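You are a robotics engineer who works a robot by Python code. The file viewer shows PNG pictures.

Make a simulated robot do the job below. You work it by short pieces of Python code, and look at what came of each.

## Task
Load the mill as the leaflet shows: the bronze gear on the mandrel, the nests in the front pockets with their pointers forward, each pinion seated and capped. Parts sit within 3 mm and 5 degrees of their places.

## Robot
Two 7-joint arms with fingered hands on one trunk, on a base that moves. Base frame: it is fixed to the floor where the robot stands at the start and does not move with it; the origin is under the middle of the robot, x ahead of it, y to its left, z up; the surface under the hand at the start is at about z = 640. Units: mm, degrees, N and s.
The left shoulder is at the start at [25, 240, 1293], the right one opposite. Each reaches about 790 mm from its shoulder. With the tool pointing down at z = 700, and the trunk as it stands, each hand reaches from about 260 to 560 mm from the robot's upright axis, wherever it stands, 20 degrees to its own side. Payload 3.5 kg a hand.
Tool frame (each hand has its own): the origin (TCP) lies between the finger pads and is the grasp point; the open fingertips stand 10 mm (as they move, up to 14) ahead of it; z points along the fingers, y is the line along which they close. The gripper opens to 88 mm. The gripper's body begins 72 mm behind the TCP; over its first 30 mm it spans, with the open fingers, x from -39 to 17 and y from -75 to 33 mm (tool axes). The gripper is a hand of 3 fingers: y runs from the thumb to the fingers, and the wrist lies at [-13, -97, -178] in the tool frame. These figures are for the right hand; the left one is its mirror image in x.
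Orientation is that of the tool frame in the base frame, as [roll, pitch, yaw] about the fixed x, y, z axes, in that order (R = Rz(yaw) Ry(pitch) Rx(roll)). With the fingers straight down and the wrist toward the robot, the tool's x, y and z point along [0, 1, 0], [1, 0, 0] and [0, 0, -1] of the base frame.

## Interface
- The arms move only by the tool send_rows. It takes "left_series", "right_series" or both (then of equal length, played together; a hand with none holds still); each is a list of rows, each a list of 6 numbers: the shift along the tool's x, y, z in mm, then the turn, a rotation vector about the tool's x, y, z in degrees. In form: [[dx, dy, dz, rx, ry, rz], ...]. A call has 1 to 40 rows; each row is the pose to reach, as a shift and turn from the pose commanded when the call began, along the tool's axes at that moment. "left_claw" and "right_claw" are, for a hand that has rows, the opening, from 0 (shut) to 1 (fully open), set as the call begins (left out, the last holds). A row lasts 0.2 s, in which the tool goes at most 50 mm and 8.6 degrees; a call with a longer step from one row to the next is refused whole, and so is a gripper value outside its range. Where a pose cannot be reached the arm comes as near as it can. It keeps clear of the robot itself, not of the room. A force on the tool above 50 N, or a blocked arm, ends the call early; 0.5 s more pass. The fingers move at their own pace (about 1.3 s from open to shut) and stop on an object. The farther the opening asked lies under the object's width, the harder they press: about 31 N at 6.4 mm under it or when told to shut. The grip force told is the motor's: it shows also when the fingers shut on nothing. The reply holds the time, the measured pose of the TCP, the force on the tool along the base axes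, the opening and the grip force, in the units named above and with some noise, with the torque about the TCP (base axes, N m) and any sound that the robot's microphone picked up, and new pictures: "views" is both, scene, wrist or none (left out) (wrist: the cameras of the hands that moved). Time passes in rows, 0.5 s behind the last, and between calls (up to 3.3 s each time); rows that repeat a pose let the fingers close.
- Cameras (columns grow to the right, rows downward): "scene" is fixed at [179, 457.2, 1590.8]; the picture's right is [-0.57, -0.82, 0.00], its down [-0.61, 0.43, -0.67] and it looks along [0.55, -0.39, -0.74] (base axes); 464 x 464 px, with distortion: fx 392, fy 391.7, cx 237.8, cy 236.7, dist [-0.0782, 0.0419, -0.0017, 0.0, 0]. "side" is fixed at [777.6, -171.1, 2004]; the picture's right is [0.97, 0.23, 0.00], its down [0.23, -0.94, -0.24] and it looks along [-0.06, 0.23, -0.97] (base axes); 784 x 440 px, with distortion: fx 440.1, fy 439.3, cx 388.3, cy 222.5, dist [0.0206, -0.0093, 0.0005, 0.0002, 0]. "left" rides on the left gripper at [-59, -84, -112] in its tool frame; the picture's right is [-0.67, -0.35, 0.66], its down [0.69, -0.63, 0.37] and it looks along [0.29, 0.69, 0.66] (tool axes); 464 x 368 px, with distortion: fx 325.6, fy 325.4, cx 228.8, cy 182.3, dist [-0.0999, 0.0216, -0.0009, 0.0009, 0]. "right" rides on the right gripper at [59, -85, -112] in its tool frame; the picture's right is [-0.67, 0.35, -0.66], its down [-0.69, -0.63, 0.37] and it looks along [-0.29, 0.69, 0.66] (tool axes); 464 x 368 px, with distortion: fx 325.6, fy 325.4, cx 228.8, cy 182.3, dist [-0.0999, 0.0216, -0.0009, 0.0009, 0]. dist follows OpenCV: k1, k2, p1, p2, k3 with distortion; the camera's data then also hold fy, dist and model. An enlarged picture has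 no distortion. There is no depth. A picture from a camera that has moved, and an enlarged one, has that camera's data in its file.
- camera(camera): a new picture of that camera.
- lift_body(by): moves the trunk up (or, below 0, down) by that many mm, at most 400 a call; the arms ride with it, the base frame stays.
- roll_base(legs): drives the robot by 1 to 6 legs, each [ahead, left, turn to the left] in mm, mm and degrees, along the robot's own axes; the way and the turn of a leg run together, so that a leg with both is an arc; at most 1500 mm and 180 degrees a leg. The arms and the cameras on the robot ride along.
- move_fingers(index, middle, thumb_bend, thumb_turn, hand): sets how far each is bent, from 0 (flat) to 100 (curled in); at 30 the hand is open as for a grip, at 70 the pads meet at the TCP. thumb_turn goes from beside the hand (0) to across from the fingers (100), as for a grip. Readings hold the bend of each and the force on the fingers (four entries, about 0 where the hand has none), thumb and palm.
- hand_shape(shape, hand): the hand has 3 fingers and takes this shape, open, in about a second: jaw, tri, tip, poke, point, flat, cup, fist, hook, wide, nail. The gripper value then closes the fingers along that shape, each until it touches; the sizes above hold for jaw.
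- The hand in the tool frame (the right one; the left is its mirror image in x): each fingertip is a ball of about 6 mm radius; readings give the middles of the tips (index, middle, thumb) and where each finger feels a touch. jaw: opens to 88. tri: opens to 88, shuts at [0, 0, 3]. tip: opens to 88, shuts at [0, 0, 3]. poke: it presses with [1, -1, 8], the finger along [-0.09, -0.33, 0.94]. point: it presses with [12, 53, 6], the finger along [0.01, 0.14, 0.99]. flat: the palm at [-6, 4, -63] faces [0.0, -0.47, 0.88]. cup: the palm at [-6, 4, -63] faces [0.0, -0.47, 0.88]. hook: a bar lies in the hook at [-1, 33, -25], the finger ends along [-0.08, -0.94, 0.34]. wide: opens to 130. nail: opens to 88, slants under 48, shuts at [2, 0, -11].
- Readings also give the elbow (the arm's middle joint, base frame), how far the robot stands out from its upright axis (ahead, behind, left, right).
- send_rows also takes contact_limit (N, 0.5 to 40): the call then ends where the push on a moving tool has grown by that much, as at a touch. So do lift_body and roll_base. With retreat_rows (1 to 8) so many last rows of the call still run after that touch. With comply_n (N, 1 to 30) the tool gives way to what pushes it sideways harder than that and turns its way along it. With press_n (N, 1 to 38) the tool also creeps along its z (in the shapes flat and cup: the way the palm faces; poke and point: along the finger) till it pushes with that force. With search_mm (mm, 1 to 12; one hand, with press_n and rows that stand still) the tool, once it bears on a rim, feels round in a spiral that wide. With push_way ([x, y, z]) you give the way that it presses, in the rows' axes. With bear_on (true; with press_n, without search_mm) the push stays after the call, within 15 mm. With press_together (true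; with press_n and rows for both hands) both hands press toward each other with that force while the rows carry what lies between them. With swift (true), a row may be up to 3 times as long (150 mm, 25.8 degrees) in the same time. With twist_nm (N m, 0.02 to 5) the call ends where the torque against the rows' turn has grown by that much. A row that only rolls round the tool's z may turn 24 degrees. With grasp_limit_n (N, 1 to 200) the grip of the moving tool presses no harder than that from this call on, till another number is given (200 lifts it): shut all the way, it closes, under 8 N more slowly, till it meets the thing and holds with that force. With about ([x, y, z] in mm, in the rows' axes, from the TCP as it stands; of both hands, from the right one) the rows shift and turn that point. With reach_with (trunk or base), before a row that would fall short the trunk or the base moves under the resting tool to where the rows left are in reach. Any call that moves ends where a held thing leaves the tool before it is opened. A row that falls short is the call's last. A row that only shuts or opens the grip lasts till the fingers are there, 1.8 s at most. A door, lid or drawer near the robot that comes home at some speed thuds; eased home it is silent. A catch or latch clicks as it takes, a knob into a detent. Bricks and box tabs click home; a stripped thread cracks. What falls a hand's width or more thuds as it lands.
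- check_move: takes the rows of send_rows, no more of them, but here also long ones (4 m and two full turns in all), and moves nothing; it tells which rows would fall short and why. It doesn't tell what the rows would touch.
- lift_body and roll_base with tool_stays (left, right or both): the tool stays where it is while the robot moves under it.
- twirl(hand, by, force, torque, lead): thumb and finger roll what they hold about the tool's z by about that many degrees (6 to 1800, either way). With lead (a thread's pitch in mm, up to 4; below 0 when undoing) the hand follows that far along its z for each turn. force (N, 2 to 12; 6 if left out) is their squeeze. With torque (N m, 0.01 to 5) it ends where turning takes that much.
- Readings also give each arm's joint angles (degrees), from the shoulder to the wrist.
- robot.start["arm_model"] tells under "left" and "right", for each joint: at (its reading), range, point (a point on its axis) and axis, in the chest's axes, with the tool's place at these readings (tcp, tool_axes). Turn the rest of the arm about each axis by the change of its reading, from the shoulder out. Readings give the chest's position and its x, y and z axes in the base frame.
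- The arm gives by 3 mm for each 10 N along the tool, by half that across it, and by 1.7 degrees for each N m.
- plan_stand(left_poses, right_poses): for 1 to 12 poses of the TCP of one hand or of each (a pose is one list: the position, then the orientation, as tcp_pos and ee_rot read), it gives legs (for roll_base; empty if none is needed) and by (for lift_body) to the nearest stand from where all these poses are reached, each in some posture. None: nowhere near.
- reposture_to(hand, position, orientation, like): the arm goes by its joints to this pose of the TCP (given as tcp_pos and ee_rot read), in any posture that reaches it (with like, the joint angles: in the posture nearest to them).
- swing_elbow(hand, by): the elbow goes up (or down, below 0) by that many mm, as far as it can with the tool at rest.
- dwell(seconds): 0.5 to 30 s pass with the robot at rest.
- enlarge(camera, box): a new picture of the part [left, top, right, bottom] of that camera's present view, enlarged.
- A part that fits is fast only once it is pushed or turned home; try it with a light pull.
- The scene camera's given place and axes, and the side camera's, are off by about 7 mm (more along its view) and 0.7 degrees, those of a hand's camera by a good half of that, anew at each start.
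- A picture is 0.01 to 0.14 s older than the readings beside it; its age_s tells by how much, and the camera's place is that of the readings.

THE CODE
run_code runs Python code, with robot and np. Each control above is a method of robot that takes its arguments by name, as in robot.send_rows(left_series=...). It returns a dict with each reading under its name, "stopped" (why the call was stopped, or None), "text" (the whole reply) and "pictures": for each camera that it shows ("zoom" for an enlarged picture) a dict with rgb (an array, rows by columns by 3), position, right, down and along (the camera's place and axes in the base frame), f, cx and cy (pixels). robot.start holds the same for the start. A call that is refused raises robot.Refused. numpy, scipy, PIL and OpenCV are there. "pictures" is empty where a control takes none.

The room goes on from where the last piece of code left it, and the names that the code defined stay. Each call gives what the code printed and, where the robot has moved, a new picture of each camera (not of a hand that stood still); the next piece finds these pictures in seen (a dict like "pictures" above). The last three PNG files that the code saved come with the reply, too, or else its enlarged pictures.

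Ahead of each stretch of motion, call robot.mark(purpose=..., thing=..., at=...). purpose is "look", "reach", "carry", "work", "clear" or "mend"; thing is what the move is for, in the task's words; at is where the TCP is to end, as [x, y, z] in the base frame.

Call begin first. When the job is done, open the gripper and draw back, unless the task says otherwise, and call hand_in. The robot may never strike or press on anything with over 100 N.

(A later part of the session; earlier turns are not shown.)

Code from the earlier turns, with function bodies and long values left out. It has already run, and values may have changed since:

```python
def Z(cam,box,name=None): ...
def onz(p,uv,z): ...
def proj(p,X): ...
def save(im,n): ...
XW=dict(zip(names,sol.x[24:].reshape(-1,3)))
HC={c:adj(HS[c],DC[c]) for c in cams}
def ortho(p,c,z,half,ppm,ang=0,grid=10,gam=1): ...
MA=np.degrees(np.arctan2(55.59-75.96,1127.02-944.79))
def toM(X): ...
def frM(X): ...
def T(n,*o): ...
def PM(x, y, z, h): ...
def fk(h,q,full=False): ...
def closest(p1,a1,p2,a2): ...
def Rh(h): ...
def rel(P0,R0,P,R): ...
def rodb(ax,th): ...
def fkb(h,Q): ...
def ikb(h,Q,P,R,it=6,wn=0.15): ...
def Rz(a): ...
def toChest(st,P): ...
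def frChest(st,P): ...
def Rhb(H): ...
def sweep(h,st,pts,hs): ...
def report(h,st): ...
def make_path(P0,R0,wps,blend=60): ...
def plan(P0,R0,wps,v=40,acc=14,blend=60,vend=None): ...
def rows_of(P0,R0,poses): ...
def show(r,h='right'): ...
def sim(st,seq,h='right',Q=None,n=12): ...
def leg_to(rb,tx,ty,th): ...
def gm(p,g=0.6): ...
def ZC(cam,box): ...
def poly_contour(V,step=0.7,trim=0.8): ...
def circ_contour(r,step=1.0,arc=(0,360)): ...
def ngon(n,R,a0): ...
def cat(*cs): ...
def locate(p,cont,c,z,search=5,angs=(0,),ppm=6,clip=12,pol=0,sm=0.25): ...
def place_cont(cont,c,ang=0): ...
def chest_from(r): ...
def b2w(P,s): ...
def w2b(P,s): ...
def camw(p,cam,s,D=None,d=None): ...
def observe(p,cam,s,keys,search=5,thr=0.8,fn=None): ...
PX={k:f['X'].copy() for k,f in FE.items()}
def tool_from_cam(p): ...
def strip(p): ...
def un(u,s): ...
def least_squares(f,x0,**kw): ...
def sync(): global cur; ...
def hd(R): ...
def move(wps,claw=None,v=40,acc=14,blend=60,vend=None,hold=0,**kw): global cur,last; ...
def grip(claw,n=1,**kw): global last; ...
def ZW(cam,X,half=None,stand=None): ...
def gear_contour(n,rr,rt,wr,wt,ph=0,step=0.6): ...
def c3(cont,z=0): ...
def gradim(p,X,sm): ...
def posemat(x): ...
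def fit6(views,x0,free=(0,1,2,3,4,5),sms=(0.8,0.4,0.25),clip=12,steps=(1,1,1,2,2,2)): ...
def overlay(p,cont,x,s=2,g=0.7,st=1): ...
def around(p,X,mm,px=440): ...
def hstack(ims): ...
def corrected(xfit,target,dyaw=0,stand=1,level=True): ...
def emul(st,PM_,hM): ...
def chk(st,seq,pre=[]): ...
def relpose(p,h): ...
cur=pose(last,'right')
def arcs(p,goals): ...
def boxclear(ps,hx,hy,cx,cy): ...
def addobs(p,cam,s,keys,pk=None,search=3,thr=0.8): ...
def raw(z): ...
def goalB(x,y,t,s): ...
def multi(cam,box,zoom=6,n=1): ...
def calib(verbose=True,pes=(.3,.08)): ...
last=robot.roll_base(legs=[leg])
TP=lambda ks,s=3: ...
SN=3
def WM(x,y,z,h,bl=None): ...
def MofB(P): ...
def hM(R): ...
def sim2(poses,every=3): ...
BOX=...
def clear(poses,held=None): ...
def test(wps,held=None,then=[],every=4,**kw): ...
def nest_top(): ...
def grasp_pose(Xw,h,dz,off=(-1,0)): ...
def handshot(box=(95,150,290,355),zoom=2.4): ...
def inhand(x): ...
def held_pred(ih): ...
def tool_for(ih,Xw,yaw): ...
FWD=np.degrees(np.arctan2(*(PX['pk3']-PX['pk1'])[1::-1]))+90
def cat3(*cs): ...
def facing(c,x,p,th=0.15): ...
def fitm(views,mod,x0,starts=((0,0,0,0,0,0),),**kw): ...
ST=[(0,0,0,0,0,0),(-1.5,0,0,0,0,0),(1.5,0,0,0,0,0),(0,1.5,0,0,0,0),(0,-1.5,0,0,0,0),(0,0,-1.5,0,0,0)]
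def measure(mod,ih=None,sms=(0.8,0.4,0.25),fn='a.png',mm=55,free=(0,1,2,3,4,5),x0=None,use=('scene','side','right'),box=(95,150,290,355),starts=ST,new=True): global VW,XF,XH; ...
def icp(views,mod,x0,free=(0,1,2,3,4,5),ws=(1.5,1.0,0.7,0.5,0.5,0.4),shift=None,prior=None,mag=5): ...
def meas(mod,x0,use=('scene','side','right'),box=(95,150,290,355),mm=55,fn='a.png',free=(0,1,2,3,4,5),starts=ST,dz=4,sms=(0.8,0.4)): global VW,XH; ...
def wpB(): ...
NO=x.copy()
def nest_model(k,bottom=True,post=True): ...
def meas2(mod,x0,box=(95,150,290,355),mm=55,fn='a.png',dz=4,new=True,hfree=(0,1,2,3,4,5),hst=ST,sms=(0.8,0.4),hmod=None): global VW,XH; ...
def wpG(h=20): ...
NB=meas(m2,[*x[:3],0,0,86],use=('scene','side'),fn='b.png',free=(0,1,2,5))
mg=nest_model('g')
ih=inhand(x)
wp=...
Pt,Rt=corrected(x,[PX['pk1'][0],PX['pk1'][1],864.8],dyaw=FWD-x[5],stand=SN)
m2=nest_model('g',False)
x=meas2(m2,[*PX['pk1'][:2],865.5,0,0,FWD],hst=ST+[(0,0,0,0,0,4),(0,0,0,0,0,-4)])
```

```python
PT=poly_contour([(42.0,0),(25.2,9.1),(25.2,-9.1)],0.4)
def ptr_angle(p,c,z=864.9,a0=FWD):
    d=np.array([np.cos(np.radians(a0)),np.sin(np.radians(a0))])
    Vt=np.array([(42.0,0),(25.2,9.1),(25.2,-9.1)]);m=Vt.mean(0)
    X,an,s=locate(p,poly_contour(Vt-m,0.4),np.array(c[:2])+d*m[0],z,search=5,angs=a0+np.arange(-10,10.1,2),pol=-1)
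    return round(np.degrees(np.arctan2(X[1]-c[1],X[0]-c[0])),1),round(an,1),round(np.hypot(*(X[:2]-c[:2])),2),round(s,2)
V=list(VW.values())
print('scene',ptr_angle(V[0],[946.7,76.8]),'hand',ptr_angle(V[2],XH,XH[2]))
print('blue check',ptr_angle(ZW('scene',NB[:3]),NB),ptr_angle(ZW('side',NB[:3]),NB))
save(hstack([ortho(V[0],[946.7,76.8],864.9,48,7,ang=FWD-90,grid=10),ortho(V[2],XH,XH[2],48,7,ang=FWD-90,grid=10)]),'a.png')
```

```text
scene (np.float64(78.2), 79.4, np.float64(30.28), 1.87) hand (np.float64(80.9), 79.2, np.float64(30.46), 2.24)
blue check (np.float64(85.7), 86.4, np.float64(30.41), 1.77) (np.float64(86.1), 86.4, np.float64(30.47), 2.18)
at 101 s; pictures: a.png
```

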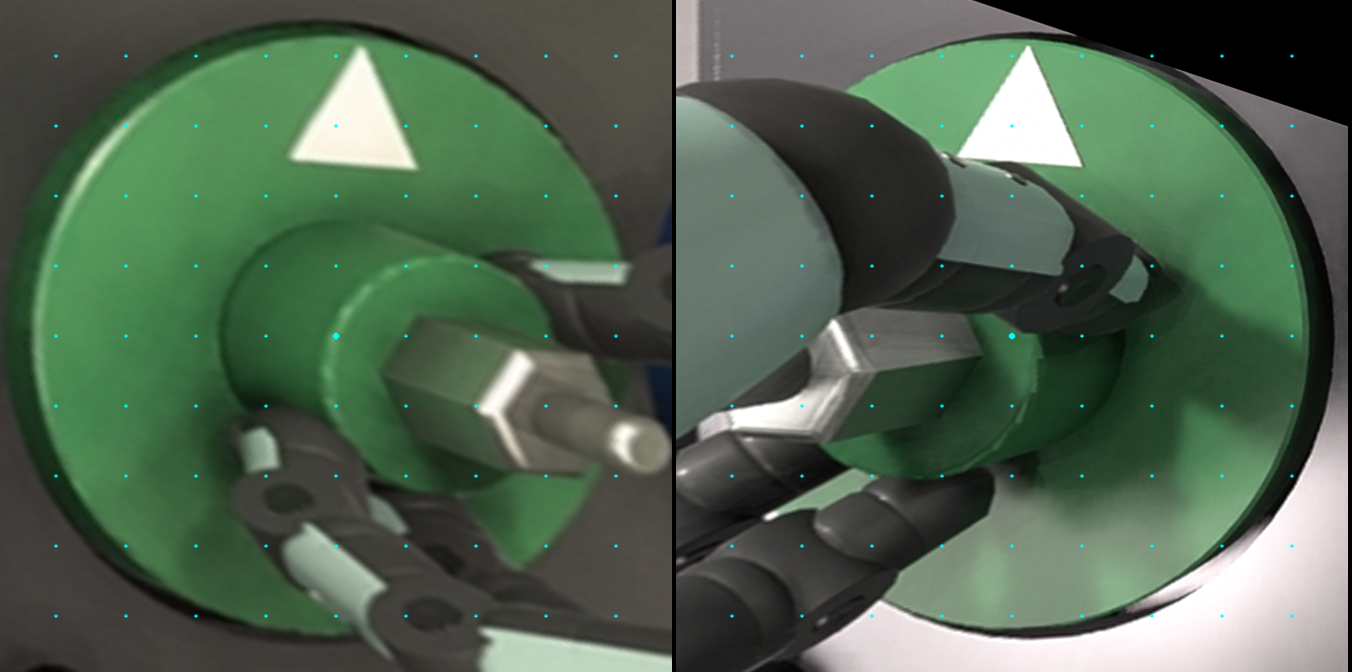

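```python
xx=np.array([946.7,76.8,864.9,0,0,79.3])
Pt,Rt=corrected(xx,[PX['pk1'][0],PX['pk1'][1]+0.3,864.9],dyaw=4.2,stand=SN,level=False)
robot.mark(purpose='work',thing='green nest pointer',at=[round(v) for v in Pt])
move([(Pt+[0,0,1.0],Rt,0.5),(Pt,Rt)],v=6,acc=4)
sync();print(cur[0]-Pt)
x=meas2(m2,[*PX['pk1'][:2],865.5,0,0,FWD],hst=ST+[(0,0,0,0,0,4),(0,0,0,0,0,-4)])
V=list(VW.values());print('scene',ptr_angle(V[0],x,x[2]),'hand',ptr_angle(V[2],XH,XH[2]))
```

```text
t 102.8 stopped: None | tcp [991.9, 93.1, 875.0] [176.8, 1.0, -45.5] F [-0.5, -1.3, 0.2] T [-0.01, -0.03, -0.02] w 23.1 g 14.9
   q [38.8, 48.0, -6.1, 57.6, 41.5, -110.1, 116.3] elbow [902.2, 416.5, 1044.9] tips [[5.2, 14.4, 2.9], [-8.6, 19.4, 3.5], [0.1, -19.6, 1.2]] ff [5.3, 9.2, 0.1, 0.0, 12.8, 0.0]
   ["right joints allow a turn about the tool's z of: [30.0, -120.0]", 'stops so far: 1', 'right_touch: [[2.0, 11.0, 2.8], [-9.4, 15.8, 2.6], [-0.8, -16.4, 2.7]]']
   rows 6 miss [-0.6  0.9 -0.5]
[0.64 1.39 0.45]
pred  [947.03  75.88 865.5    0.     0.    83.68] 
hand  [948.95  76.06 865.79  -0.41   0.02  81.93] 0.104 [0.59]
fixed [947.24  76.87 864.75  -0.41   0.02  81.93] 0.127 [0.66 0.46] diff [ 1.71 -0.8   1.04]
scene (np.float64(79.0), 80.2, np.float64(30.42), 1.87) hand (np.float64(81.7), 80.2, np.float64(30.43), 2.27)
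at 103 s; pictures: scene, right, side, a.png
```

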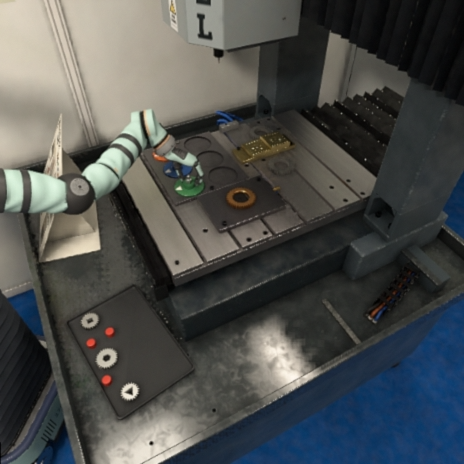

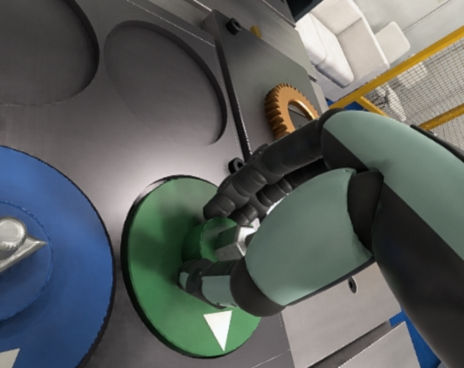

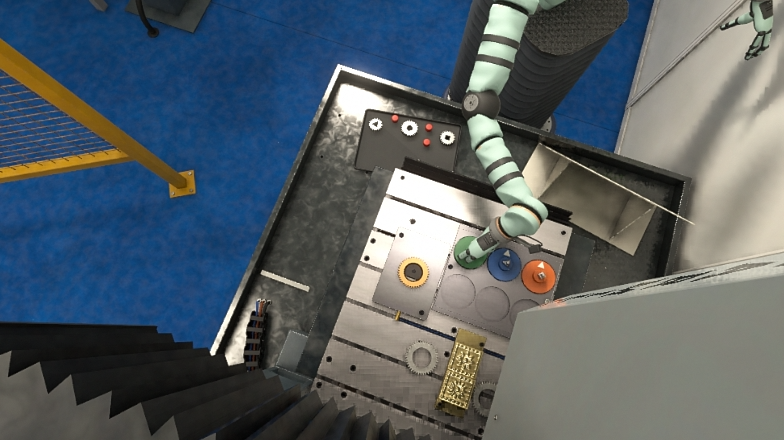

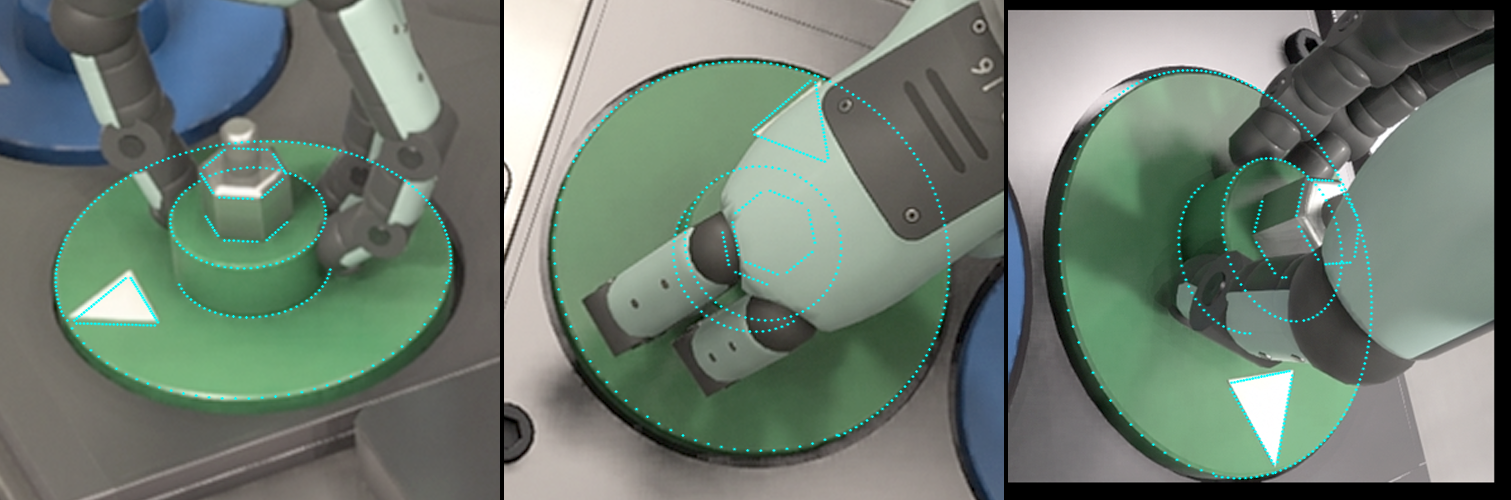

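```python
xx=np.array([*x[:3],0,0,80.2])
Pt,Rt=corrected(xx,[x[0],x[1]-0.4,x[2]],dyaw=3.6,stand=SN,level=False)
move([(Pt,Rt)],v=6,acc=4)
sync();print(cur[0]-Pt)
x=meas2(m2,[*PX['pk1'][:2],865.5,0,0,FWD],hst=ST+[(0,0,0,0,0,4),(0,0,0,0,0,-4)])
V=list(VW.values());print('scene',ptr_angle(V[0],x,x[2]),'hand',ptr_angle(V[2],XH,XH[2]))
```

```text
t 104.0 stopped: None | tcp [992.6, 93.0, 876.3] [177.2, 1.3, -42.1] F [-0.2, -1.3, 2.2] T [0.01, -0.02, -0.03] w 23.0 g 14.8
   q [37.7, 48.8, -6.5, 59.3, 42.0, -108.0, 113.1] elbow [894.9, 417.0, 1042.1] tips [[5.2, 14.4, 2.9], [-8.6, 19.4, 3.5], [0.1, -19.6, 1.2]] ff [4.6, 9.5, 0.0, 0.0, 13.2, 0.0]
   ["right joints allow a turn about the tool's z of: [30.0, -120.0]", 'stops so far: 1', 'right_touch: [[1.8, 13.0, 3.2], [-7.7, 15.8, 2.9], [-0.2, -15.7, 3.4]]']
   rows 5 miss [-1.  -0.5  0.4]
[-0.41  0.58  0.43]
pred  [947.03  75.88 865.5    0.     0.    83.68] 
hand  [948.57  76.44 866.91  -0.38  -0.07  82.4 ] 0.123 [0.59]
fixed [947.52  76.84 864.78  -0.38  -0.07  82.4 ] 0.121 [0.64 0.49] diff [ 1.05 -0.4   2.14]
scene (np.float64(79.7), 80.9, np.float64(30.42), 1.88) hand (np.float64(82.2), 80.9, np.float64(30.5), 2.24)
at 104 s; pictures: scene, right, side, a.png
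```

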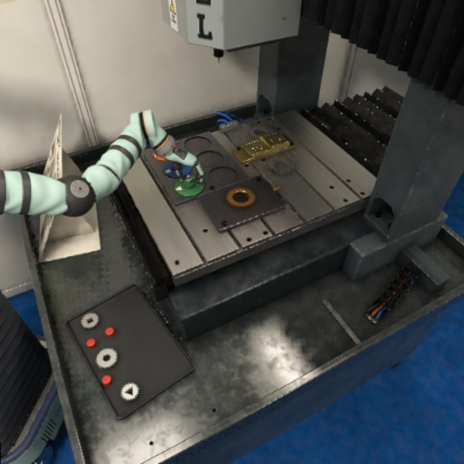

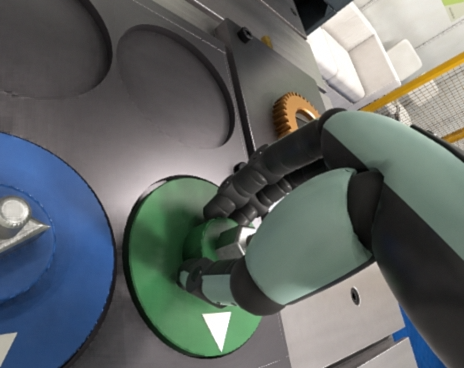

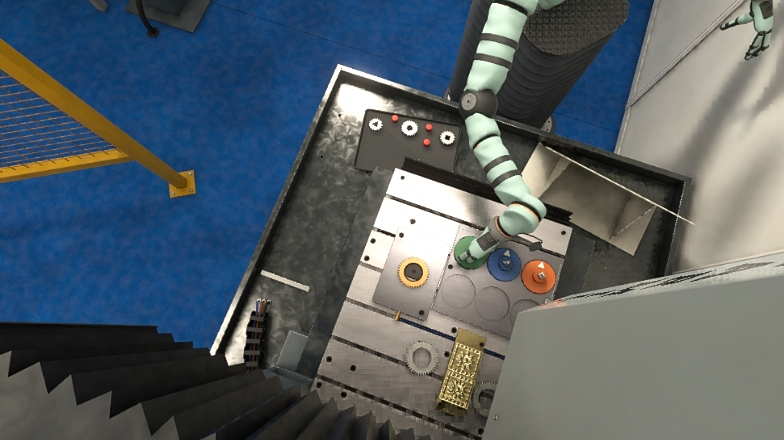

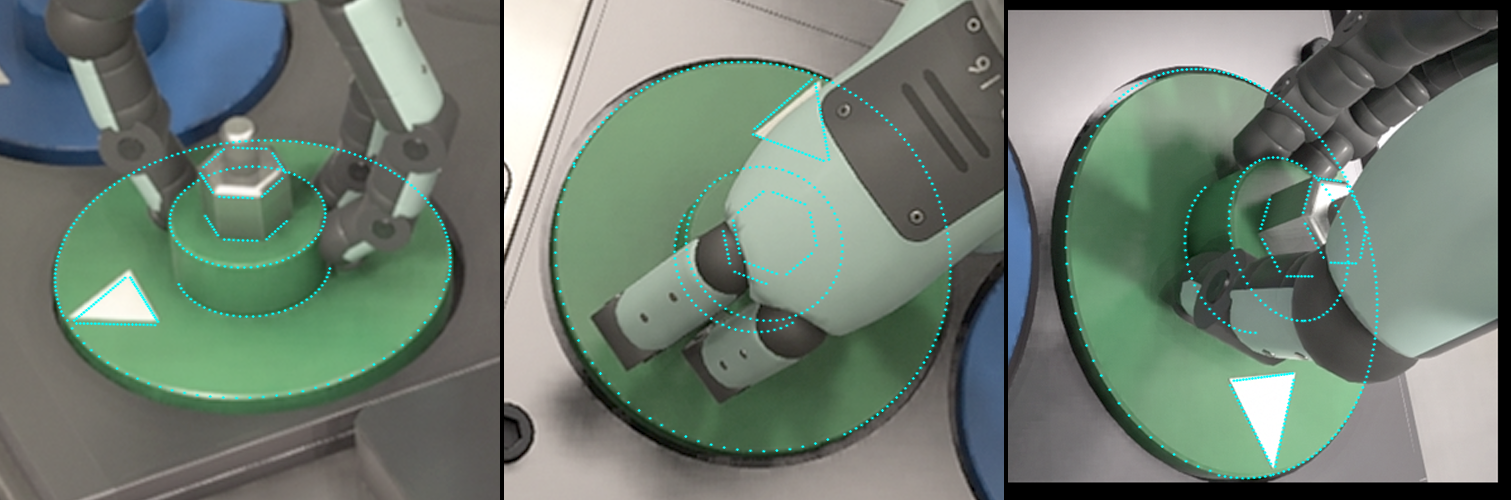

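```python
PIN={}
for k,n_h,ks in (('fs',4,['s1','s2','s3','s4']),('ft',3,['t1','t2','t3']),('fh',6,['h1','h2','h3','h4','h5','h6'])):
    Vv=np.array([XW[j] for j in ks]);d=Vv-Vv.mean(0);Rr=np.hypot(d[:,0],d[:,1]).mean();a0=np.degrees(np.angle(np.mean(np.exp(1j*n_h*np.arctan2(d[:,1],d[:,0])))))/n_h
    best=[]
    for nt in range(19,32):
        for rt in np.arange(21,29.6,0.5):
            if abs(rt-(nt+2)*0.97)>2.1: continue
            X,an,s=locate(HC['side'],gear_contour(nt,rt-3.6,rt,1.0,0.35),PX[k],PX[k][2],search=0.5,angs=np.arange(0,360/nt,1.5),ppm=4);best.append((round(s,2),nt,rt,round(an,1),np.round(X-PX[k],2)[:2]))
    best.sort(key=lambda b:-b[0]);print(k,'hole R %.2f a0 %.1f'%(Rr,a0),best[:3]);PIN[k]=dict(n=n_h,R=Rr,a0=a0,nt=best[0][1],rt=best[0][2],ph=best[0][3]-a0)
im=ortho(HC['scene'],frM([660,520,0]),650,170,4,ang=MA,grid=20,gam=0.6);save(im[180:1250],'a.png')
print(PIN)
```

```text
fs hole R 11.63 a0 40.9 [(2.31, 24, np.float64(25.5), 10.5, array([-0.22, -0.25])), (2.16, 24, np.float64(25.0), 10.5, array([-0.25, -0.25])), (1.88, 24, np.float64(26.0), 10.5, array([-0.25, -0.32]))]
ft hole R 14.53 a0 -52.4 [(2.18, 21, np.float64(22.5), 16.5, array([-0.03, -0.36])), (2.04, 21, np.float64(22.0), 16.7, array([-0.03, -0.36])), (1.79, 21, np.float64(23.0), 16.5, array([-0.03, -0.36]))]
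fh hole R 11.16 a0 23.3 [(2.16, 27, np.float64(28.5), 10.5, array([-0.18, -0.32])), (2.0, 27, np.float64(28.0), 10.7, array([-0.14, -0.32])), (1.75, 27, np.float64(29.0), 10.5, array([-0.17, -0.39]))]
{'fs': {'n': 4, 'R': np.float64(11.630894802876222), 'a0': np.float64(40.872385250781946), 'nt': 24, 'rt': np.float64(25.5), 'ph': np.float64(-30.372385250781946)}, 'ft': {'n': 3, 'R': np.float64(14.527152292873497), 'a0': np.float64(-52.39896629545572), 'nt': 21, 'rt': np.float64(22.5), 'ph': np.float64(68.89896629545572)}, 'fh': {'n': 6, 'R': np.float64(11.159779914002378), 'a0': np.float64(23.319053822488737), 'nt': 27, 'rt': np.float64(28.5), 'ph': np.float64(-12.819053822488737)}}
at 104 s; pictures: a.png
```

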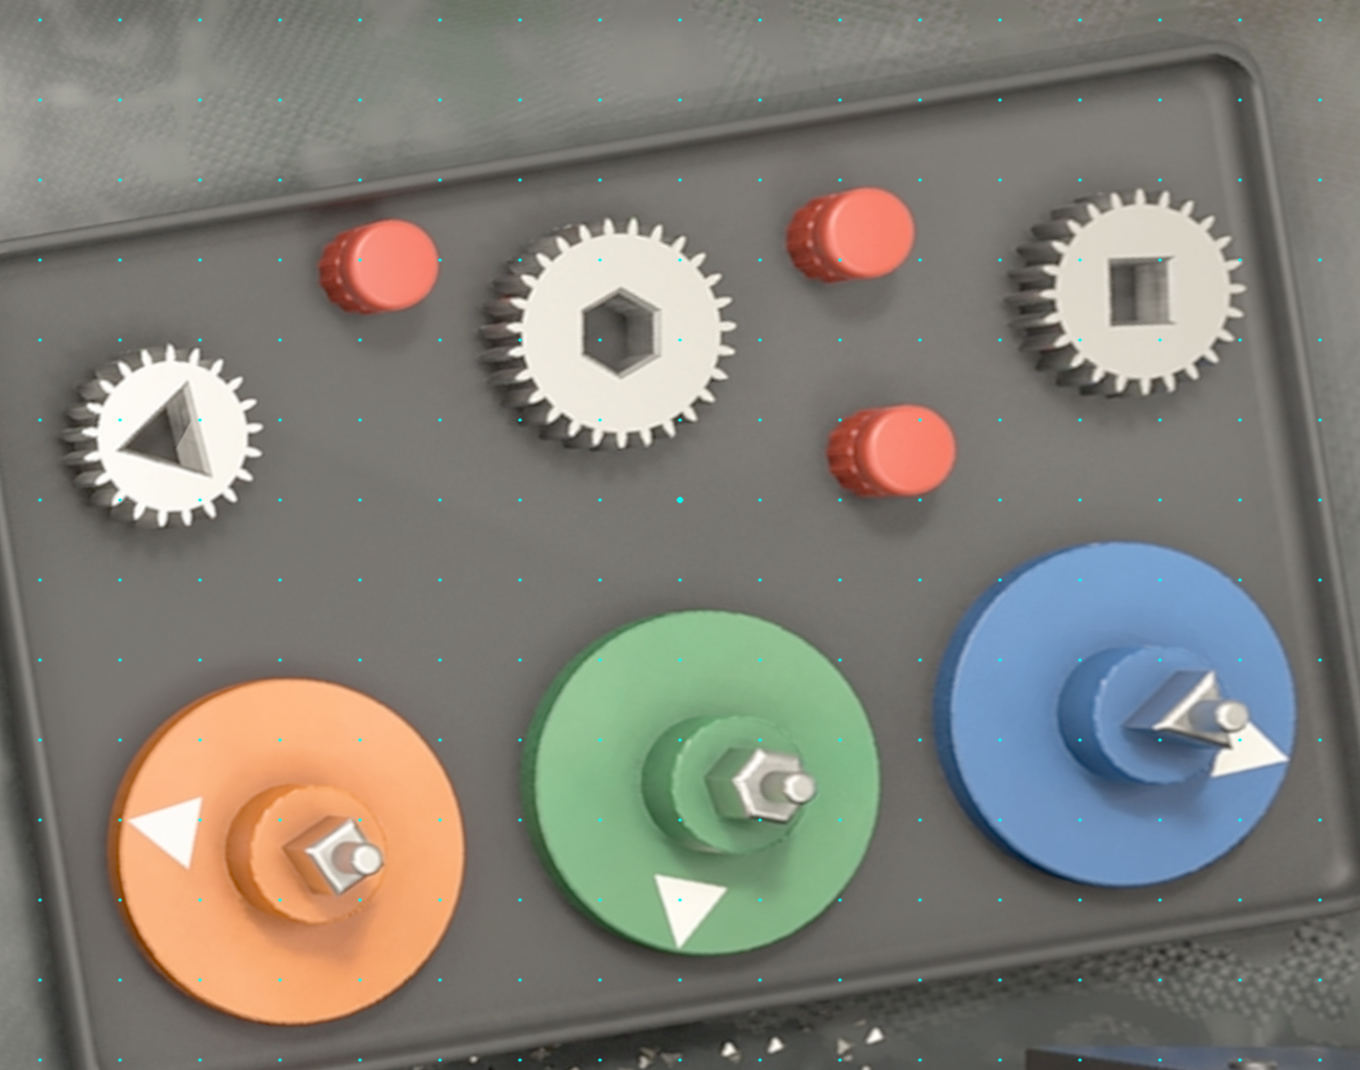

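```python
s_=toM(PX['fs']);print(s_)
def Rlev(): return Rh(hd(cur[1]))
def wpS(h): return [(cur[0]+[0,0,60],Rlev(),40),WM(800,290,940,-100,100),WM(660,430,935,-70,70),WM(675,520,810,-70,60),WM(s_[0]-18,s_[1]-8,725,h+6,30),WM(s_[0],s_[1],692,h)]
for h in (-90,-100):
    test(wpS(h),then=[WM(s_[0],s_[1],655,h),WM(s_[0],s_[1],700,h),WM(675,520,810,-65),WM(660,430,935,-55),WM(860,270,945,-55),WM(1115.5,180.5,925,h+42.6),WM(1115.5,180.5,888,h+42.6)],every=50,v=40,acc=12,vend=7)
```

```text
[769.78 571.33 658.41]
rows 23 clear {'table': 19, 'plate': 4, 'bellow': 40, 'rimF': 41}
0 [939. 175. 883.] -128 err 0.0 [  38.   49.   -5.   60.   42. -109.  113.] elb [ 819.  489. 1044.] wr [ 997.  264. 1057.]
18 [741. 557. 737.] -82 err 3.0 [-32. -22.  47. 126.  45. -63.  -4.] elb [760. 933. 945.] wr [711. 652. 914.]
19 [754. 564. 719.] -85 err 17.1 [-33. -22.  42. 124.  37. -56.  -0.] elb [760. 936. 947.] wr [726. 655. 898.]
20 [763. 568. 704.] -88 err 15.4 [-34. -22.  37. 122.  30. -51.   5.] elb [759. 940. 950.] wr [740. 661. 884.]
21 [768. 570. 695.] -89 err 8.8 [-35. -22.  34. 121.  25. -49.   9.] elb [758. 942. 952.] wr [749. 666. 873.]
22 [770. 571. 692.] -90 err 2.4 [-35. -22.  33. 120.  21. -49.  13.] elb [759. 943. 952.] wr [756. 667. 870.]
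every row is in reach
rows 23 clear {'table': 19, 'plate': 4, 'bellow': 40, 'rimF': 42}
0 [939. 175. 883.] -128 err 0.0 [  38.   49.   -5.   60.   42. -109.  113.] elb [ 819.  489. 1044.] wr [ 997.  264. 1057.]
18 [741. 557. 737.] -91 err 20.8 [-32. -22.  45. 128.  35. -61.   7.] elb [763. 932. 944.] wr [722. 648. 918.]
19 [754. 564. 719.] -95 err 27.1 [-33. -22.  39. 126.  24. -55.  15.] elb [761. 937. 947.] wr [741. 654. 901.]
20 [763. 568. 705.] -98 err 19.1 [-35. -22.  34. 123.  16. -51.  23.] elb [760. 941. 950.] wr [757. 661. 885.]
21 [768. 570. 695.] -99 err 9.1 [-36. -22.  31. 121.  11. -50.  29.] elb [760. 943. 952.] wr [767. 667. 874.]
22 [770. 571. 692.] -100 err 0.7 [-36. -22.  29. 121.   8. -51.  33.] elb [760. 944. 953.] wr [774. 669. 870.]
every row is in reach
at 104 s; pictures: scene, side
```

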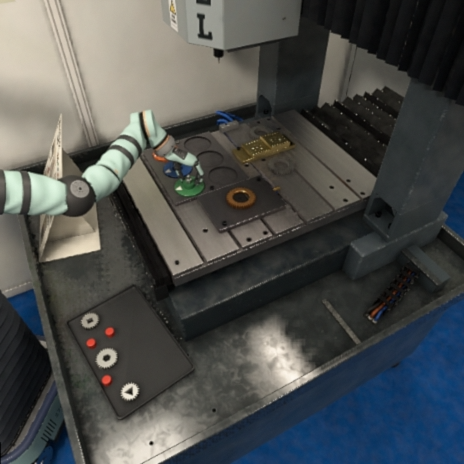

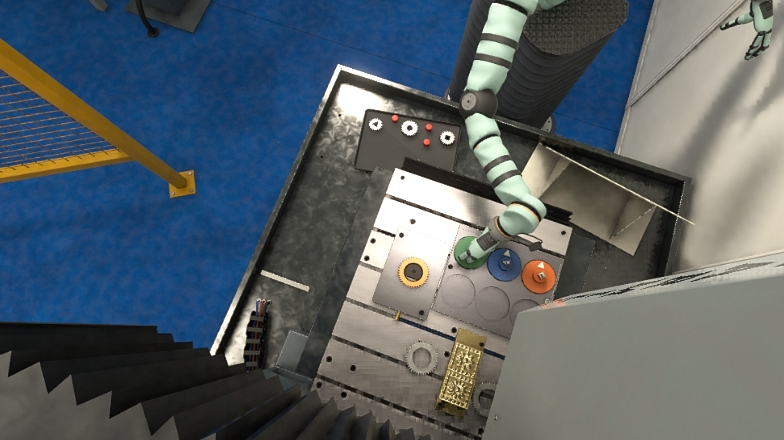

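```python
robot.mark(purpose='clear',thing='green nest',at=[round(v) for v in cur[0]+[0,0,60]])
grip(0.77);sync()
robot.mark(purpose='reach',thing='square pinion',at=[round(v) for v in WM(s_[0],s_[1],656,-92)[0]])
move(wpS(-92),v=40,acc=12,vend=7);sync();print(MofB(cur[0]),MofB(last['right_elbow']))
NG=meas(m2,[947.3,76.8,864.9,0,0,81],use=('scene','side'),fn='b.png',free=(0,1,2,5));print(ptr_angle(VW['scene'],NG),ptr_angle(VW['side'],NG))
def pin_model(k,side=True):
    d=PIN[k];hc=poly_contour(ngon(d['n'],d['R'],0),0.25,0.5);gc_=gear_contour(d['nt'],d['rt']-3.6,d['rt'],1.0,0.35,d['ph'],0.5)
    C=c3(cat(hc,gc_));return lambda x,p:C
ms=pin_model('fs')
xs=meas(ms,[*PX['fs'],0,0,PIN['fs']['a0']],use=('right',),box=(100,190,250,320),free=(0,1,2,5),mm=35,dz=0);print(PX['fs'])
xs2=icp([VW['right']],ms,[*xs[:2],PX['fs'][2],0,0,xs[5]],free=(0,1,5))[0];print(xs2)
```

```text
t 105.7 stopped: None | tcp [992.8, 93.3, 876.5] [177.2, 1.3, -42.0] F [0.0, 0.5, 0.0] T [0.02, -0.01, 0.03] w 68.4 g 0.1
   q [37.6, 48.8, -6.4, 59.5, 42.1, -108.2, 113.1] elbow [891.7, 418.1, 1042.2] tips [[5.8, 39.9, 3.3], [-8.8, 39.9, 2.7], [-0.8, -40.0, 2.3]] ff [0.0, 0.0, 0.0, 0.0, 0.0, 0.0]
   ["right joints allow a turn about the tool's z of: [30.0, -120.0]", 'stops so far: 1', 'right_mean force: [-0.04, -0.8, 0.19]']
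t 111.9 stopped: None | tcp [849.1, 497.7, 688.5] [179.9, -0.3, -5.9] F [-0.3, -0.1, 0.4] T [0.01, 0.01, 0.01] w 68.8 g 0.1
   q [-44.0, -1.3, 14.2, 119.0, 6.2, -49.1, 50.7] elbow [766.5, 852.0, 970.3] tips [[5.8, 39.9, 3.3], [-8.8, 39.9, 2.7], [-0.4, -40.4, 2.4]] ff [0.1, 0.0, 0.0, 0.0, 0.0, 0.0]
   ["right joints allow a turn about the tool's z of: [0.0, -300.0]", 'stops so far: 1']
   rows 23 miss [-3.  -3.3 -3.1]
[768.61 568.61 689.39] [659.71 915.47 970.66]
pred [947.3  76.8 864.9   0.    0.   81. ] 
fit  [947.56  76.62 864.75   0.     0.    81.02] handshift [0. 0. 0.] 0.141 [0.78 0.88]
(np.float64(80.8), 81.7, np.float64(30.58), 1.78) (np.float64(81.1), 81.4, np.float64(30.73), 2.21)
pred [828.48 482.28 658.41   0.     0.    40.87] 
fit  [828.26 481.47 657.01   0.     0.    40.72] handshift [0. 0. 0.] 0.142 [0.94]
[828.48 482.28 658.41]
[828.94 482.23 658.41   0.     0.    40.69]
at 112 s; pictures: scene, right, side, b.png, a.png
```

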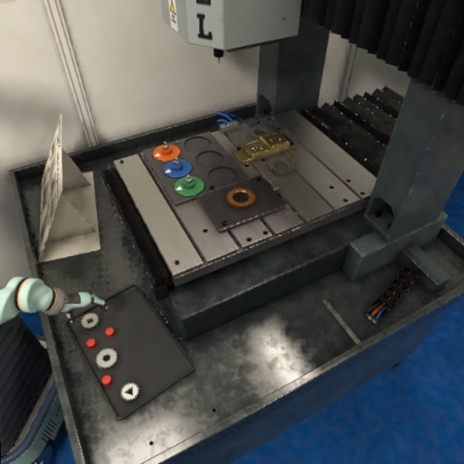

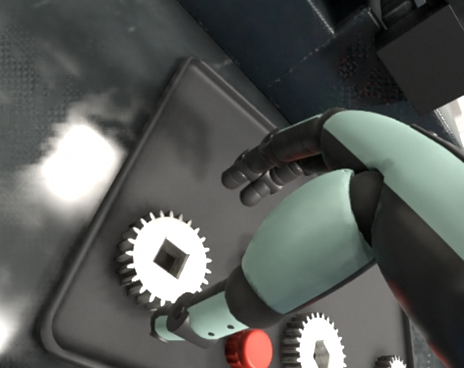

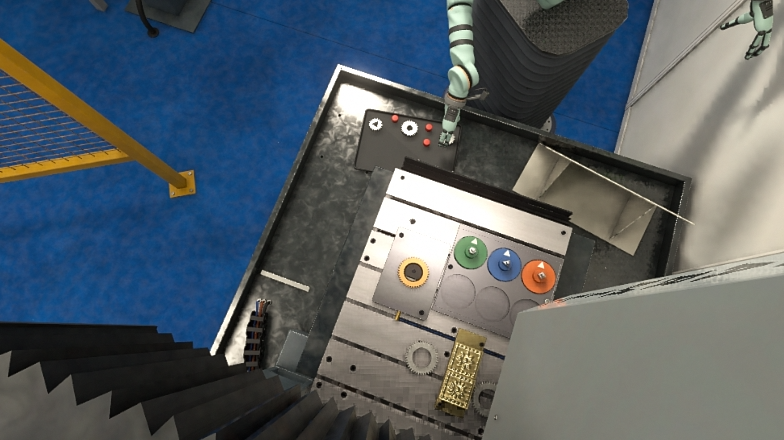

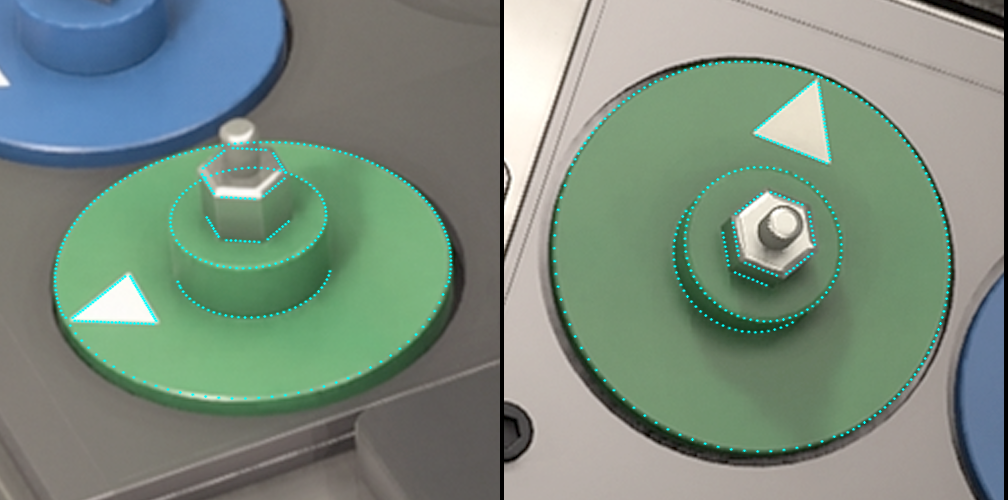

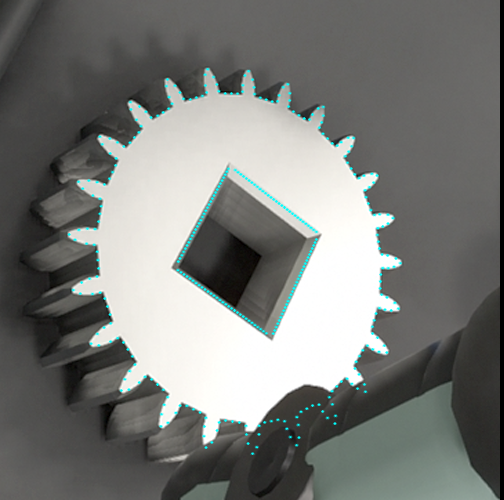

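```python
def tune(k,p,x):
    d=PIN[k]
    for key,vals,fn in (('R',d['R']+np.arange(-1,1.3,0.1),lambda v:poly_contour(ngon(d['n'],v,0),0.25,0.8)),):
        sc=[locate(p,fn(v),x,x[2],search=0.3,angs=(x[5],),pol=1,sm=0.12,ppm=10)[2] for v in vals];print(np.round(vals,1),np.round(sc,2))
tune('fs',VW['right'],xs2)
PIN['fs']['R']=12.1
ms=pin_model('fs');print(icp([VW['right']],ms,xs2,free=(0,1,2,5))[::2])
Pg,Rg=grasp_pose(xs2[:3],-92,-1.8,off=(-1.3,0))
move([(Pg+[0,0,18],Rg,10),(Pg,Rg)],v=14,acc=10,vend=3)
grip(0.0,grasp_limit_n=18)
sync();print(cur[0]-Pg)
x=meas(ms,xs2,use=('right',),box=(120,170,280,320),mm=35,dz=0,starts=ST+[(0,0,0,0,0,4),(0,0,0,0,0,-4)]);ih=inhand(x);print(ih[0])
```

```text
[10.6 10.7 10.8 10.9 11.  11.1 11.2 11.3 11.4 11.5 11.6 11.7 11.8 11.9 12.  12.1 12.2 12.3 12.4 12.5 12.6 12.7 12.8] [1.21 1.23 1.27 1.21 1.18 1.48 1.73 2.   2.12 2.09 1.96 2.11 2.43 2.58 2.59 2.44 2.13 1.77 1.54 1.54 1.53 1.52 1.5 ]
(array([828.2 , 481.35, 656.82,   0.  ,   0.  ,  40.66]), 0.049)
t 113.5 stopped: None | tcp [853.8, 499.8, 654.6] [179.9, 0.3, -5.9] F [-0.6, 0.3, -0.7] T [-0.02, -0.01, 0.0] w 68.8 g 0.1
   q [-42.4, 5.0, 8.1, 111.3, -3.4, -45.6, 63.7] elbow [741.5, 828.2, 970.6] tips [[5.8, 39.9, 3.3], [-8.8, 39.9, 2.7], [-0.4, -40.4, 2.4]] ff [0.0, 0.0, 0.0, 0.0, 0.1, 0.1]
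   ["right joints allow a turn about the tool's z of: [10.0, -300.0]", 'stops so far: 1']
   rows 6 miss [-0.1 -1.  -1.7]
t 115.2 stopped: None | tcp [853.8, 499.9, 654.6] [179.9, 0.2, -5.9] F [0.1, -0.8, 1.0] T [-0.01, -0.04, 0.03] w 42.3 g 18.1
   q [-42.4, 5.0, 8.1, 111.3, -3.4, -45.5, 63.7] elbow [741.5, 828.2, 970.6] tips [[4.5, 27.2, 2.5], [-10.1, 26.4, 3.0], [0.0, -29.7, 3.4]] ff [11.4, 6.1, 0.1, 0.0, 16.8, 0.0]
   ["right joints allow a turn about the tool's z of: [10.0, -300.0]", 'stops so far: 1', 'right_mean force: [-0.09, -0.16, 0.1]', 'right_touch: [[4.1, 23.1, 3.0], [-9.0, 24.1, 2.3], [-0.2, -25.6, 3.1]]']
[-0.15 -0.73 -0.67]
pred [828.94 482.23 658.41   0.     0.    40.69] 
fit  [827.87 480.81 657.64  -0.23   0.3   40.3 ] handshift [0. 0. 0.] 0.052 [0.75]
[-2.09  0.82 -1.69]
at 115 s; pictures: scene, right, side, a.png
```

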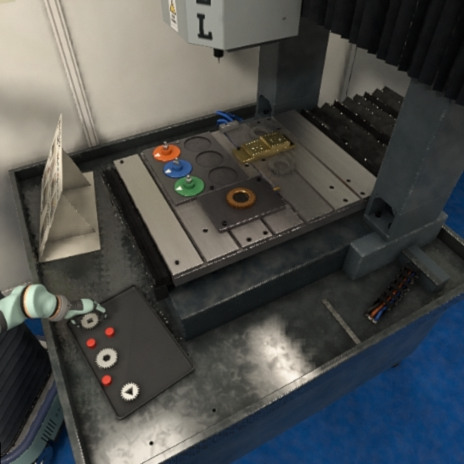

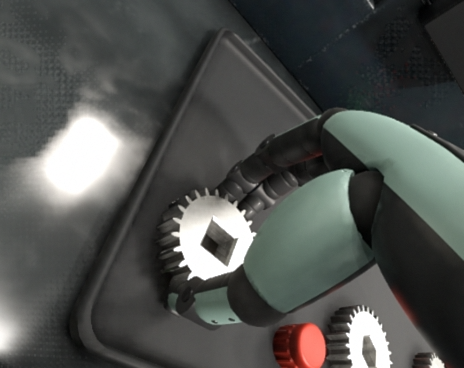

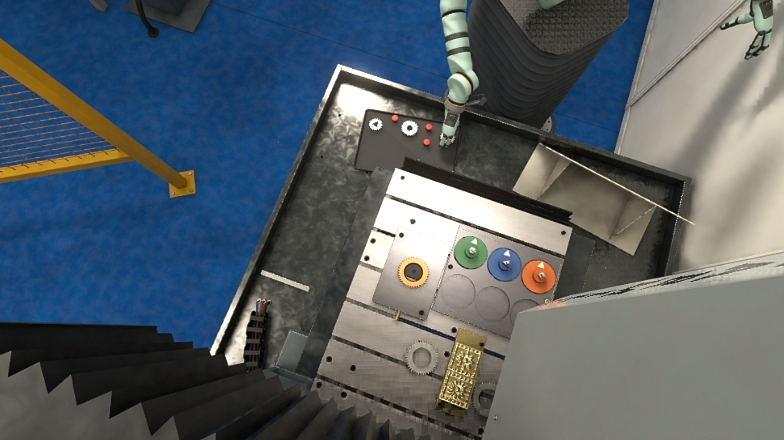

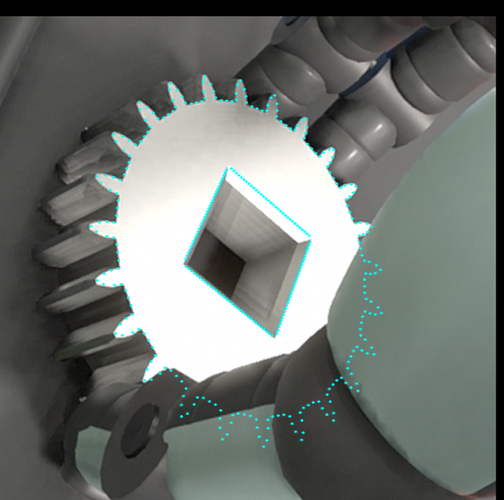

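```python
BOX['pins']=([925,172,860],[1122,190,903])
yawT=NO[5]+0.0
Pt,Rt=tool_for(ih,NO[:3]+[0,0,37.5+11+13],yawT);print(MofB(Pt),hM(Rt))
wp=[(cur[0]+[0,0,40],cur[1],25),WM(735,555,740,-82,40),WM(670,515,820,-66,60),WM(660,430,940,-55,60),WM(880,270,950,-52,120),(Pt+[0,0,20],Rt,20),(Pt,Rt)]
test(wp,held=(26,12),then=[(Pt-[0,0,36],Rt)],v=40,acc=11,vend=5,every=50)
robot.mark(purpose='carry',thing='square pinion',at=[round(v) for v in Pt-[0,0,35]])
move(wp,v=40,acc=11,vend=5)
sync();x=meas2(ms,held_pred(ih),box=(120,170,280,320),mm=40,dz=-8,hst=ST+[(0,0,0,0,0,4),(0,0,0,0,0,-4)]);print(NO)
```

```text
[1117.41  182.48  924.73] -48.115858498749205
rows 28 clear {'table': 25, 'plate': 10, 'bellow': 44, 'rimF': 44, 'pins': 0}
0 [771. 571. 662.] -92 err 0.0 [-43.   5.   8. 113.  -3. -47.  64.] elb [638. 891. 970.] wr [762. 668. 840.]
6 [678. 512. 821.] -67 err 60.7 [-65.  45.  24. 126.  40. -28.  43.] elb [ 502.  782. 1140.] wr [649. 580. 998.]
7 [668. 492. 853.] -63 err 130.0 [-65.  50.  33. 126.  57. -24.  29.] elb [ 500.  756. 1154.] wr [ 654.  544. 1038.]
8 [665. 469. 884.] -60 err 95.9 [-65.  46.  42. 124.  82. -34.  10.] elb [ 500.  771. 1150.] wr [ 632.  529. 1070.]
9 [666. 445. 915.] -57 err 8.8 [-65.  45.  49. 121.  92. -50.   5.] elb [ 500.  779. 1149.] wr [ 605.  518. 1093.]
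27 [1117.  182.  925.] -48 err 0.0 [ 53.  49. -16.  47.  69. -70.  19.] elb [ 868.  473. 1091.] wr [1043.  245. 1103.]
every row is in reach
t 121.9 stopped: None | tcp [1172.2, 89.6, 926.1] [179.9, -0.1, 38.1] F [-0.3, 0.4, -1.2] T [0.03, 0.03, -0.02] w 41.9 g 18.2
   q [51.4, 51.4, -18.8, 50.3, 71.4, -68.9, 21.5] elbow [931.5, 394.7, 1098.2] tips [[4.6, 27.3, 3.9], [-8.7, 27.2, 3.1], [0.0, -29.7, 3.4]] ff [11.4, 6.5, 0.1, 0.0, 17.4, 0.1]
   ["right joints allow a turn about the tool's z of: [70.0, -30.0]", 'stops so far: 1', 'right_touch: [[3.4, 23.7, 4.1], [-8.0, 23.6, 2.7], [0.4, -27.9, 3.0]]']
   rows 28 miss [0.7 1.  1.7]
pred  [1130.23   56.31  927.17   -0.22   -0.01   84.19] 
hand  [1129.26   55.86  926.07    0.23    0.93   85.02] 0.056 [0.75]
fixed [1129.35   59.3   927.82    0.23    0.93   85.02] 0.106 [0.72 0.61] diff [-0.09 -3.44 -1.76]
[1129.55   55.33  864.92    0.      0.     84.07]
at 122 s; pictures: scene, right, side, a.png
```

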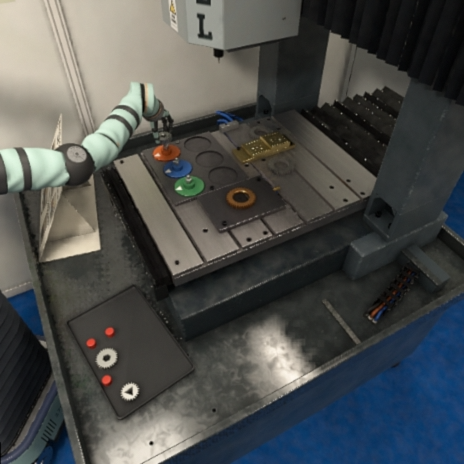

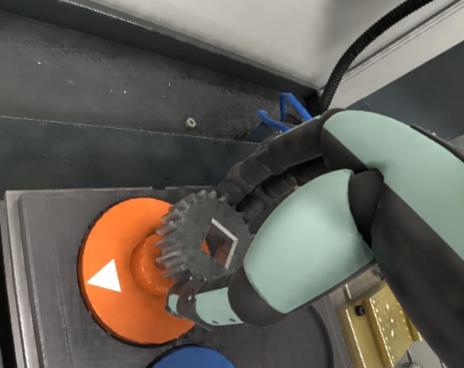

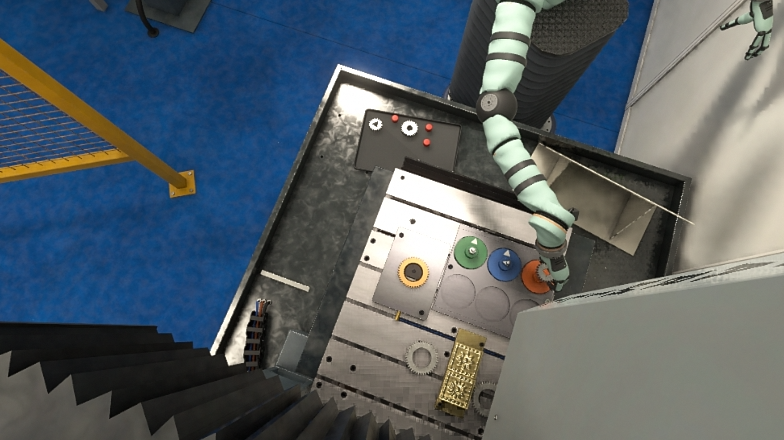

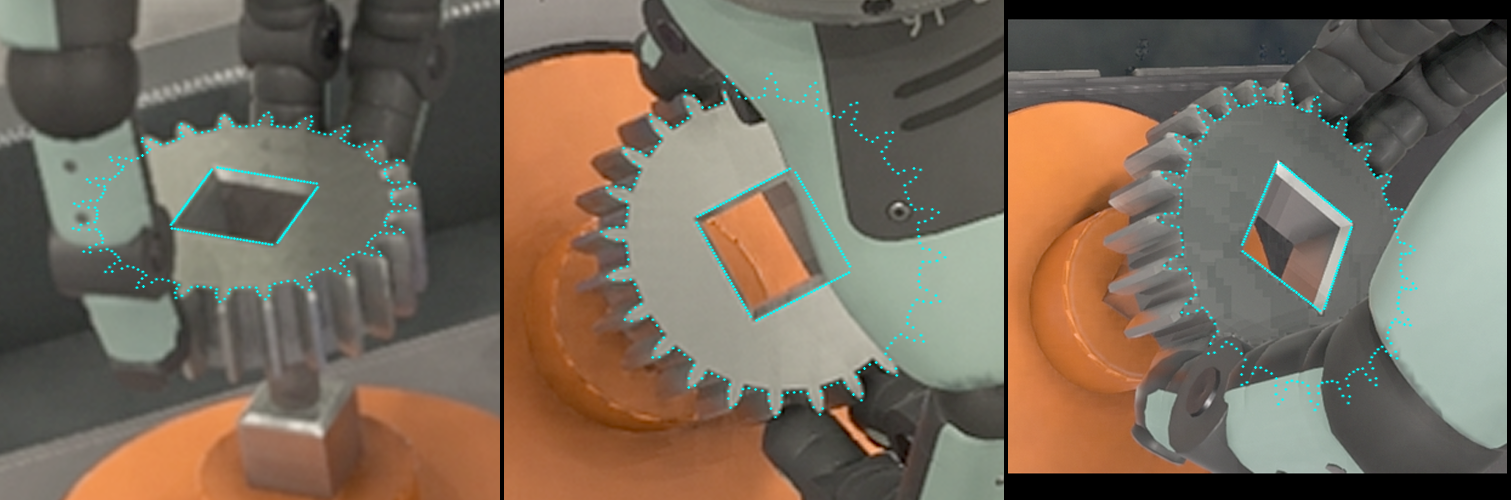

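```python
def nest_in_hand(k,N,box=(70,190,250,350)):
    q=camw(Z('right',list(box)),'right',SN);m=nest_model(k,False,False)
    x1,_=fitm([q],m,N,ST,sms=(0.8,0.4),free=(0,1));x1,_,e,f=icp([q],m,x1,free=(0,1),ws=(.7,.5,.4));return x1,e,q
xN,e,qn=nest_in_hand('o',NO);print('nest seen by hand',xN-NO,e)
qh=dict(VW['right']);qh['position']=qh['position']-(xN-NO)[:3]
print('pinion on hand ray at fixed z',onz(qh,proj(VW['right'],XH[:3])[0],x[2]))
V=list(VW.values())
for v in V[:2]: print('single',icp([v],ms,x,free=(0,1,5),ws=(.7,.5,.4))[::2])
print('fixed 6dof',icp(V[:2],ms,x,ws=(.7,.5,.4))[::2])
NO2=meas(nest_model('o',False),NO,use=('scene','side'),fn='b.png',free=(0,1,2,5))
```

```text
nest seen by hand [ 0.31 -0.9   0.    0.    0.    0.  ] 0.111
pinion on hand ray at fixed z [1128.94   58.38  927.82]
single (array([1129.38,   59.31,  927.82,    0.23,    0.93,   84.9 ]), 0.118)
single (array([1129.31,   59.31,  927.82,    0.23,    0.93,   85.22]), 0.106)
fixed 6dof (array([1129.34,   59.3 ,  927.79,    0.11,    0.82,   85.1 ]), 0.11)
pred [1129.55   55.33  864.92    0.      0.     84.07] 
fit  [1129.91   55.34  864.71    0.      0.     84.03] handshift [0. 0. 0.] 0.137 [0.73 0.53]
at 122 s; pictures: b.png
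```

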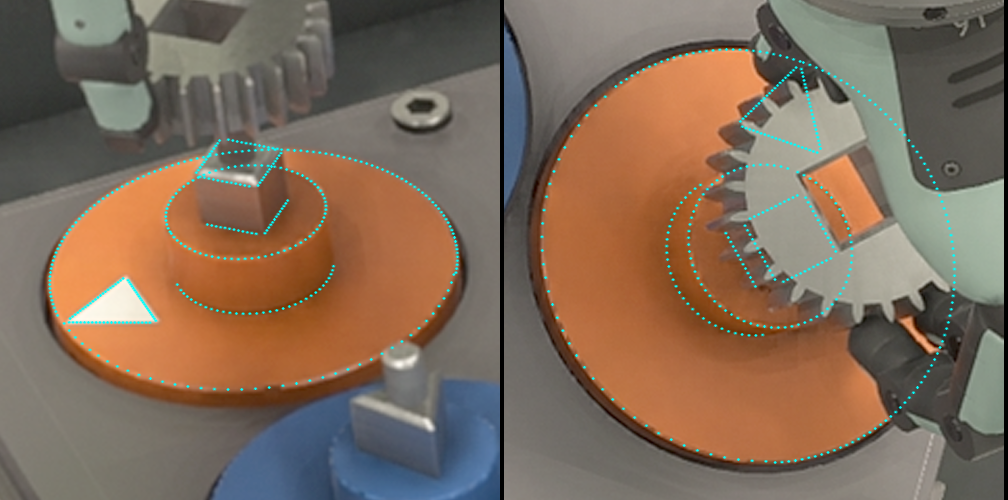

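```python
NO=np.array([1129.8,55.35,864.8,0,0,84.05]);x=np.array([1129.34,59.25,927.8,0.15,0.85,85.05])
Pt,Rt=corrected(x,NO[:3]+[0,0,43.5],dyaw=NO[5]-x[5],stand=SN)
move([(Pt+[0,0,13],Rt,3),(Pt,Rt)],v=5,acc=4,vend=1.5,contact_limit=4)
sync();print(cur[0]-Pt)
def measP(mod,x0,**kw):
    x=meas2(mod,x0,box=(120,170,280,320),mm=40,dz=-8,hst=ST+[(0,0,0,0,0,4),(0,0,0,0,0,-4)],**kw)
    V=list(VW.values());x6=icp(V[:2],mod,x,ws=(.7,.5,.4));print('fixed 6dof',x6[0],x6[2]);return x,x6[0]
x,x6=measP(ms,NO+[0,0,43.5,0,0,0]);print(NO)
```

```text
t 123.8 stopped: None | tcp [1173.3, 86.6, 906.0] [179.7, -0.1, 37.2] F [0.3, 0.4, -1.3] T [0.02, -0.01, 0.01] w 41.2 g 18.3
   q [51.4, 49.7, -19.2, 46.8, 69.6, -65.0, 19.7] elbow [938.1, 395.2, 1087.7] tips [[5.9, 25.6, 2.4], [-10.2, 26.5, 3.4], [-2.5, -30.1, 3.0]] ff [11.3, 6.4, 0.0, 0.0, 17.8, 0.0]
   ["right joints allow a turn about the tool's z of: [70.0, -20.0]", 'stops so far: 1', 'right_touch: [[5.2, 23.3, 2.9], [-8.9, 24.0, 2.7], [-1.1, -26.9, 3.2]]']
   rows 7 miss [0.5 0.9 0.4]
[ 0.41 -0.31 -0.28]
pred  [1129.8    55.35  908.3     0.      0.     84.05] 
hand  [1129.62   51.47  906.51    0.1    -0.22   85.77] 0.059 [0.73]
fixed [1129.94   55.42  908.94    0.1    -0.22   85.77] 0.117 [0.71 0.59] diff [-0.32 -3.95 -2.43]
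fixed 6dof [1129.94   55.43  908.94   -0.01   -0.2    85.8 ] 0.115
[1129.8    55.35  864.8     0.      0.     84.05]
at 124 s; pictures: scene, right, side, a.png
```

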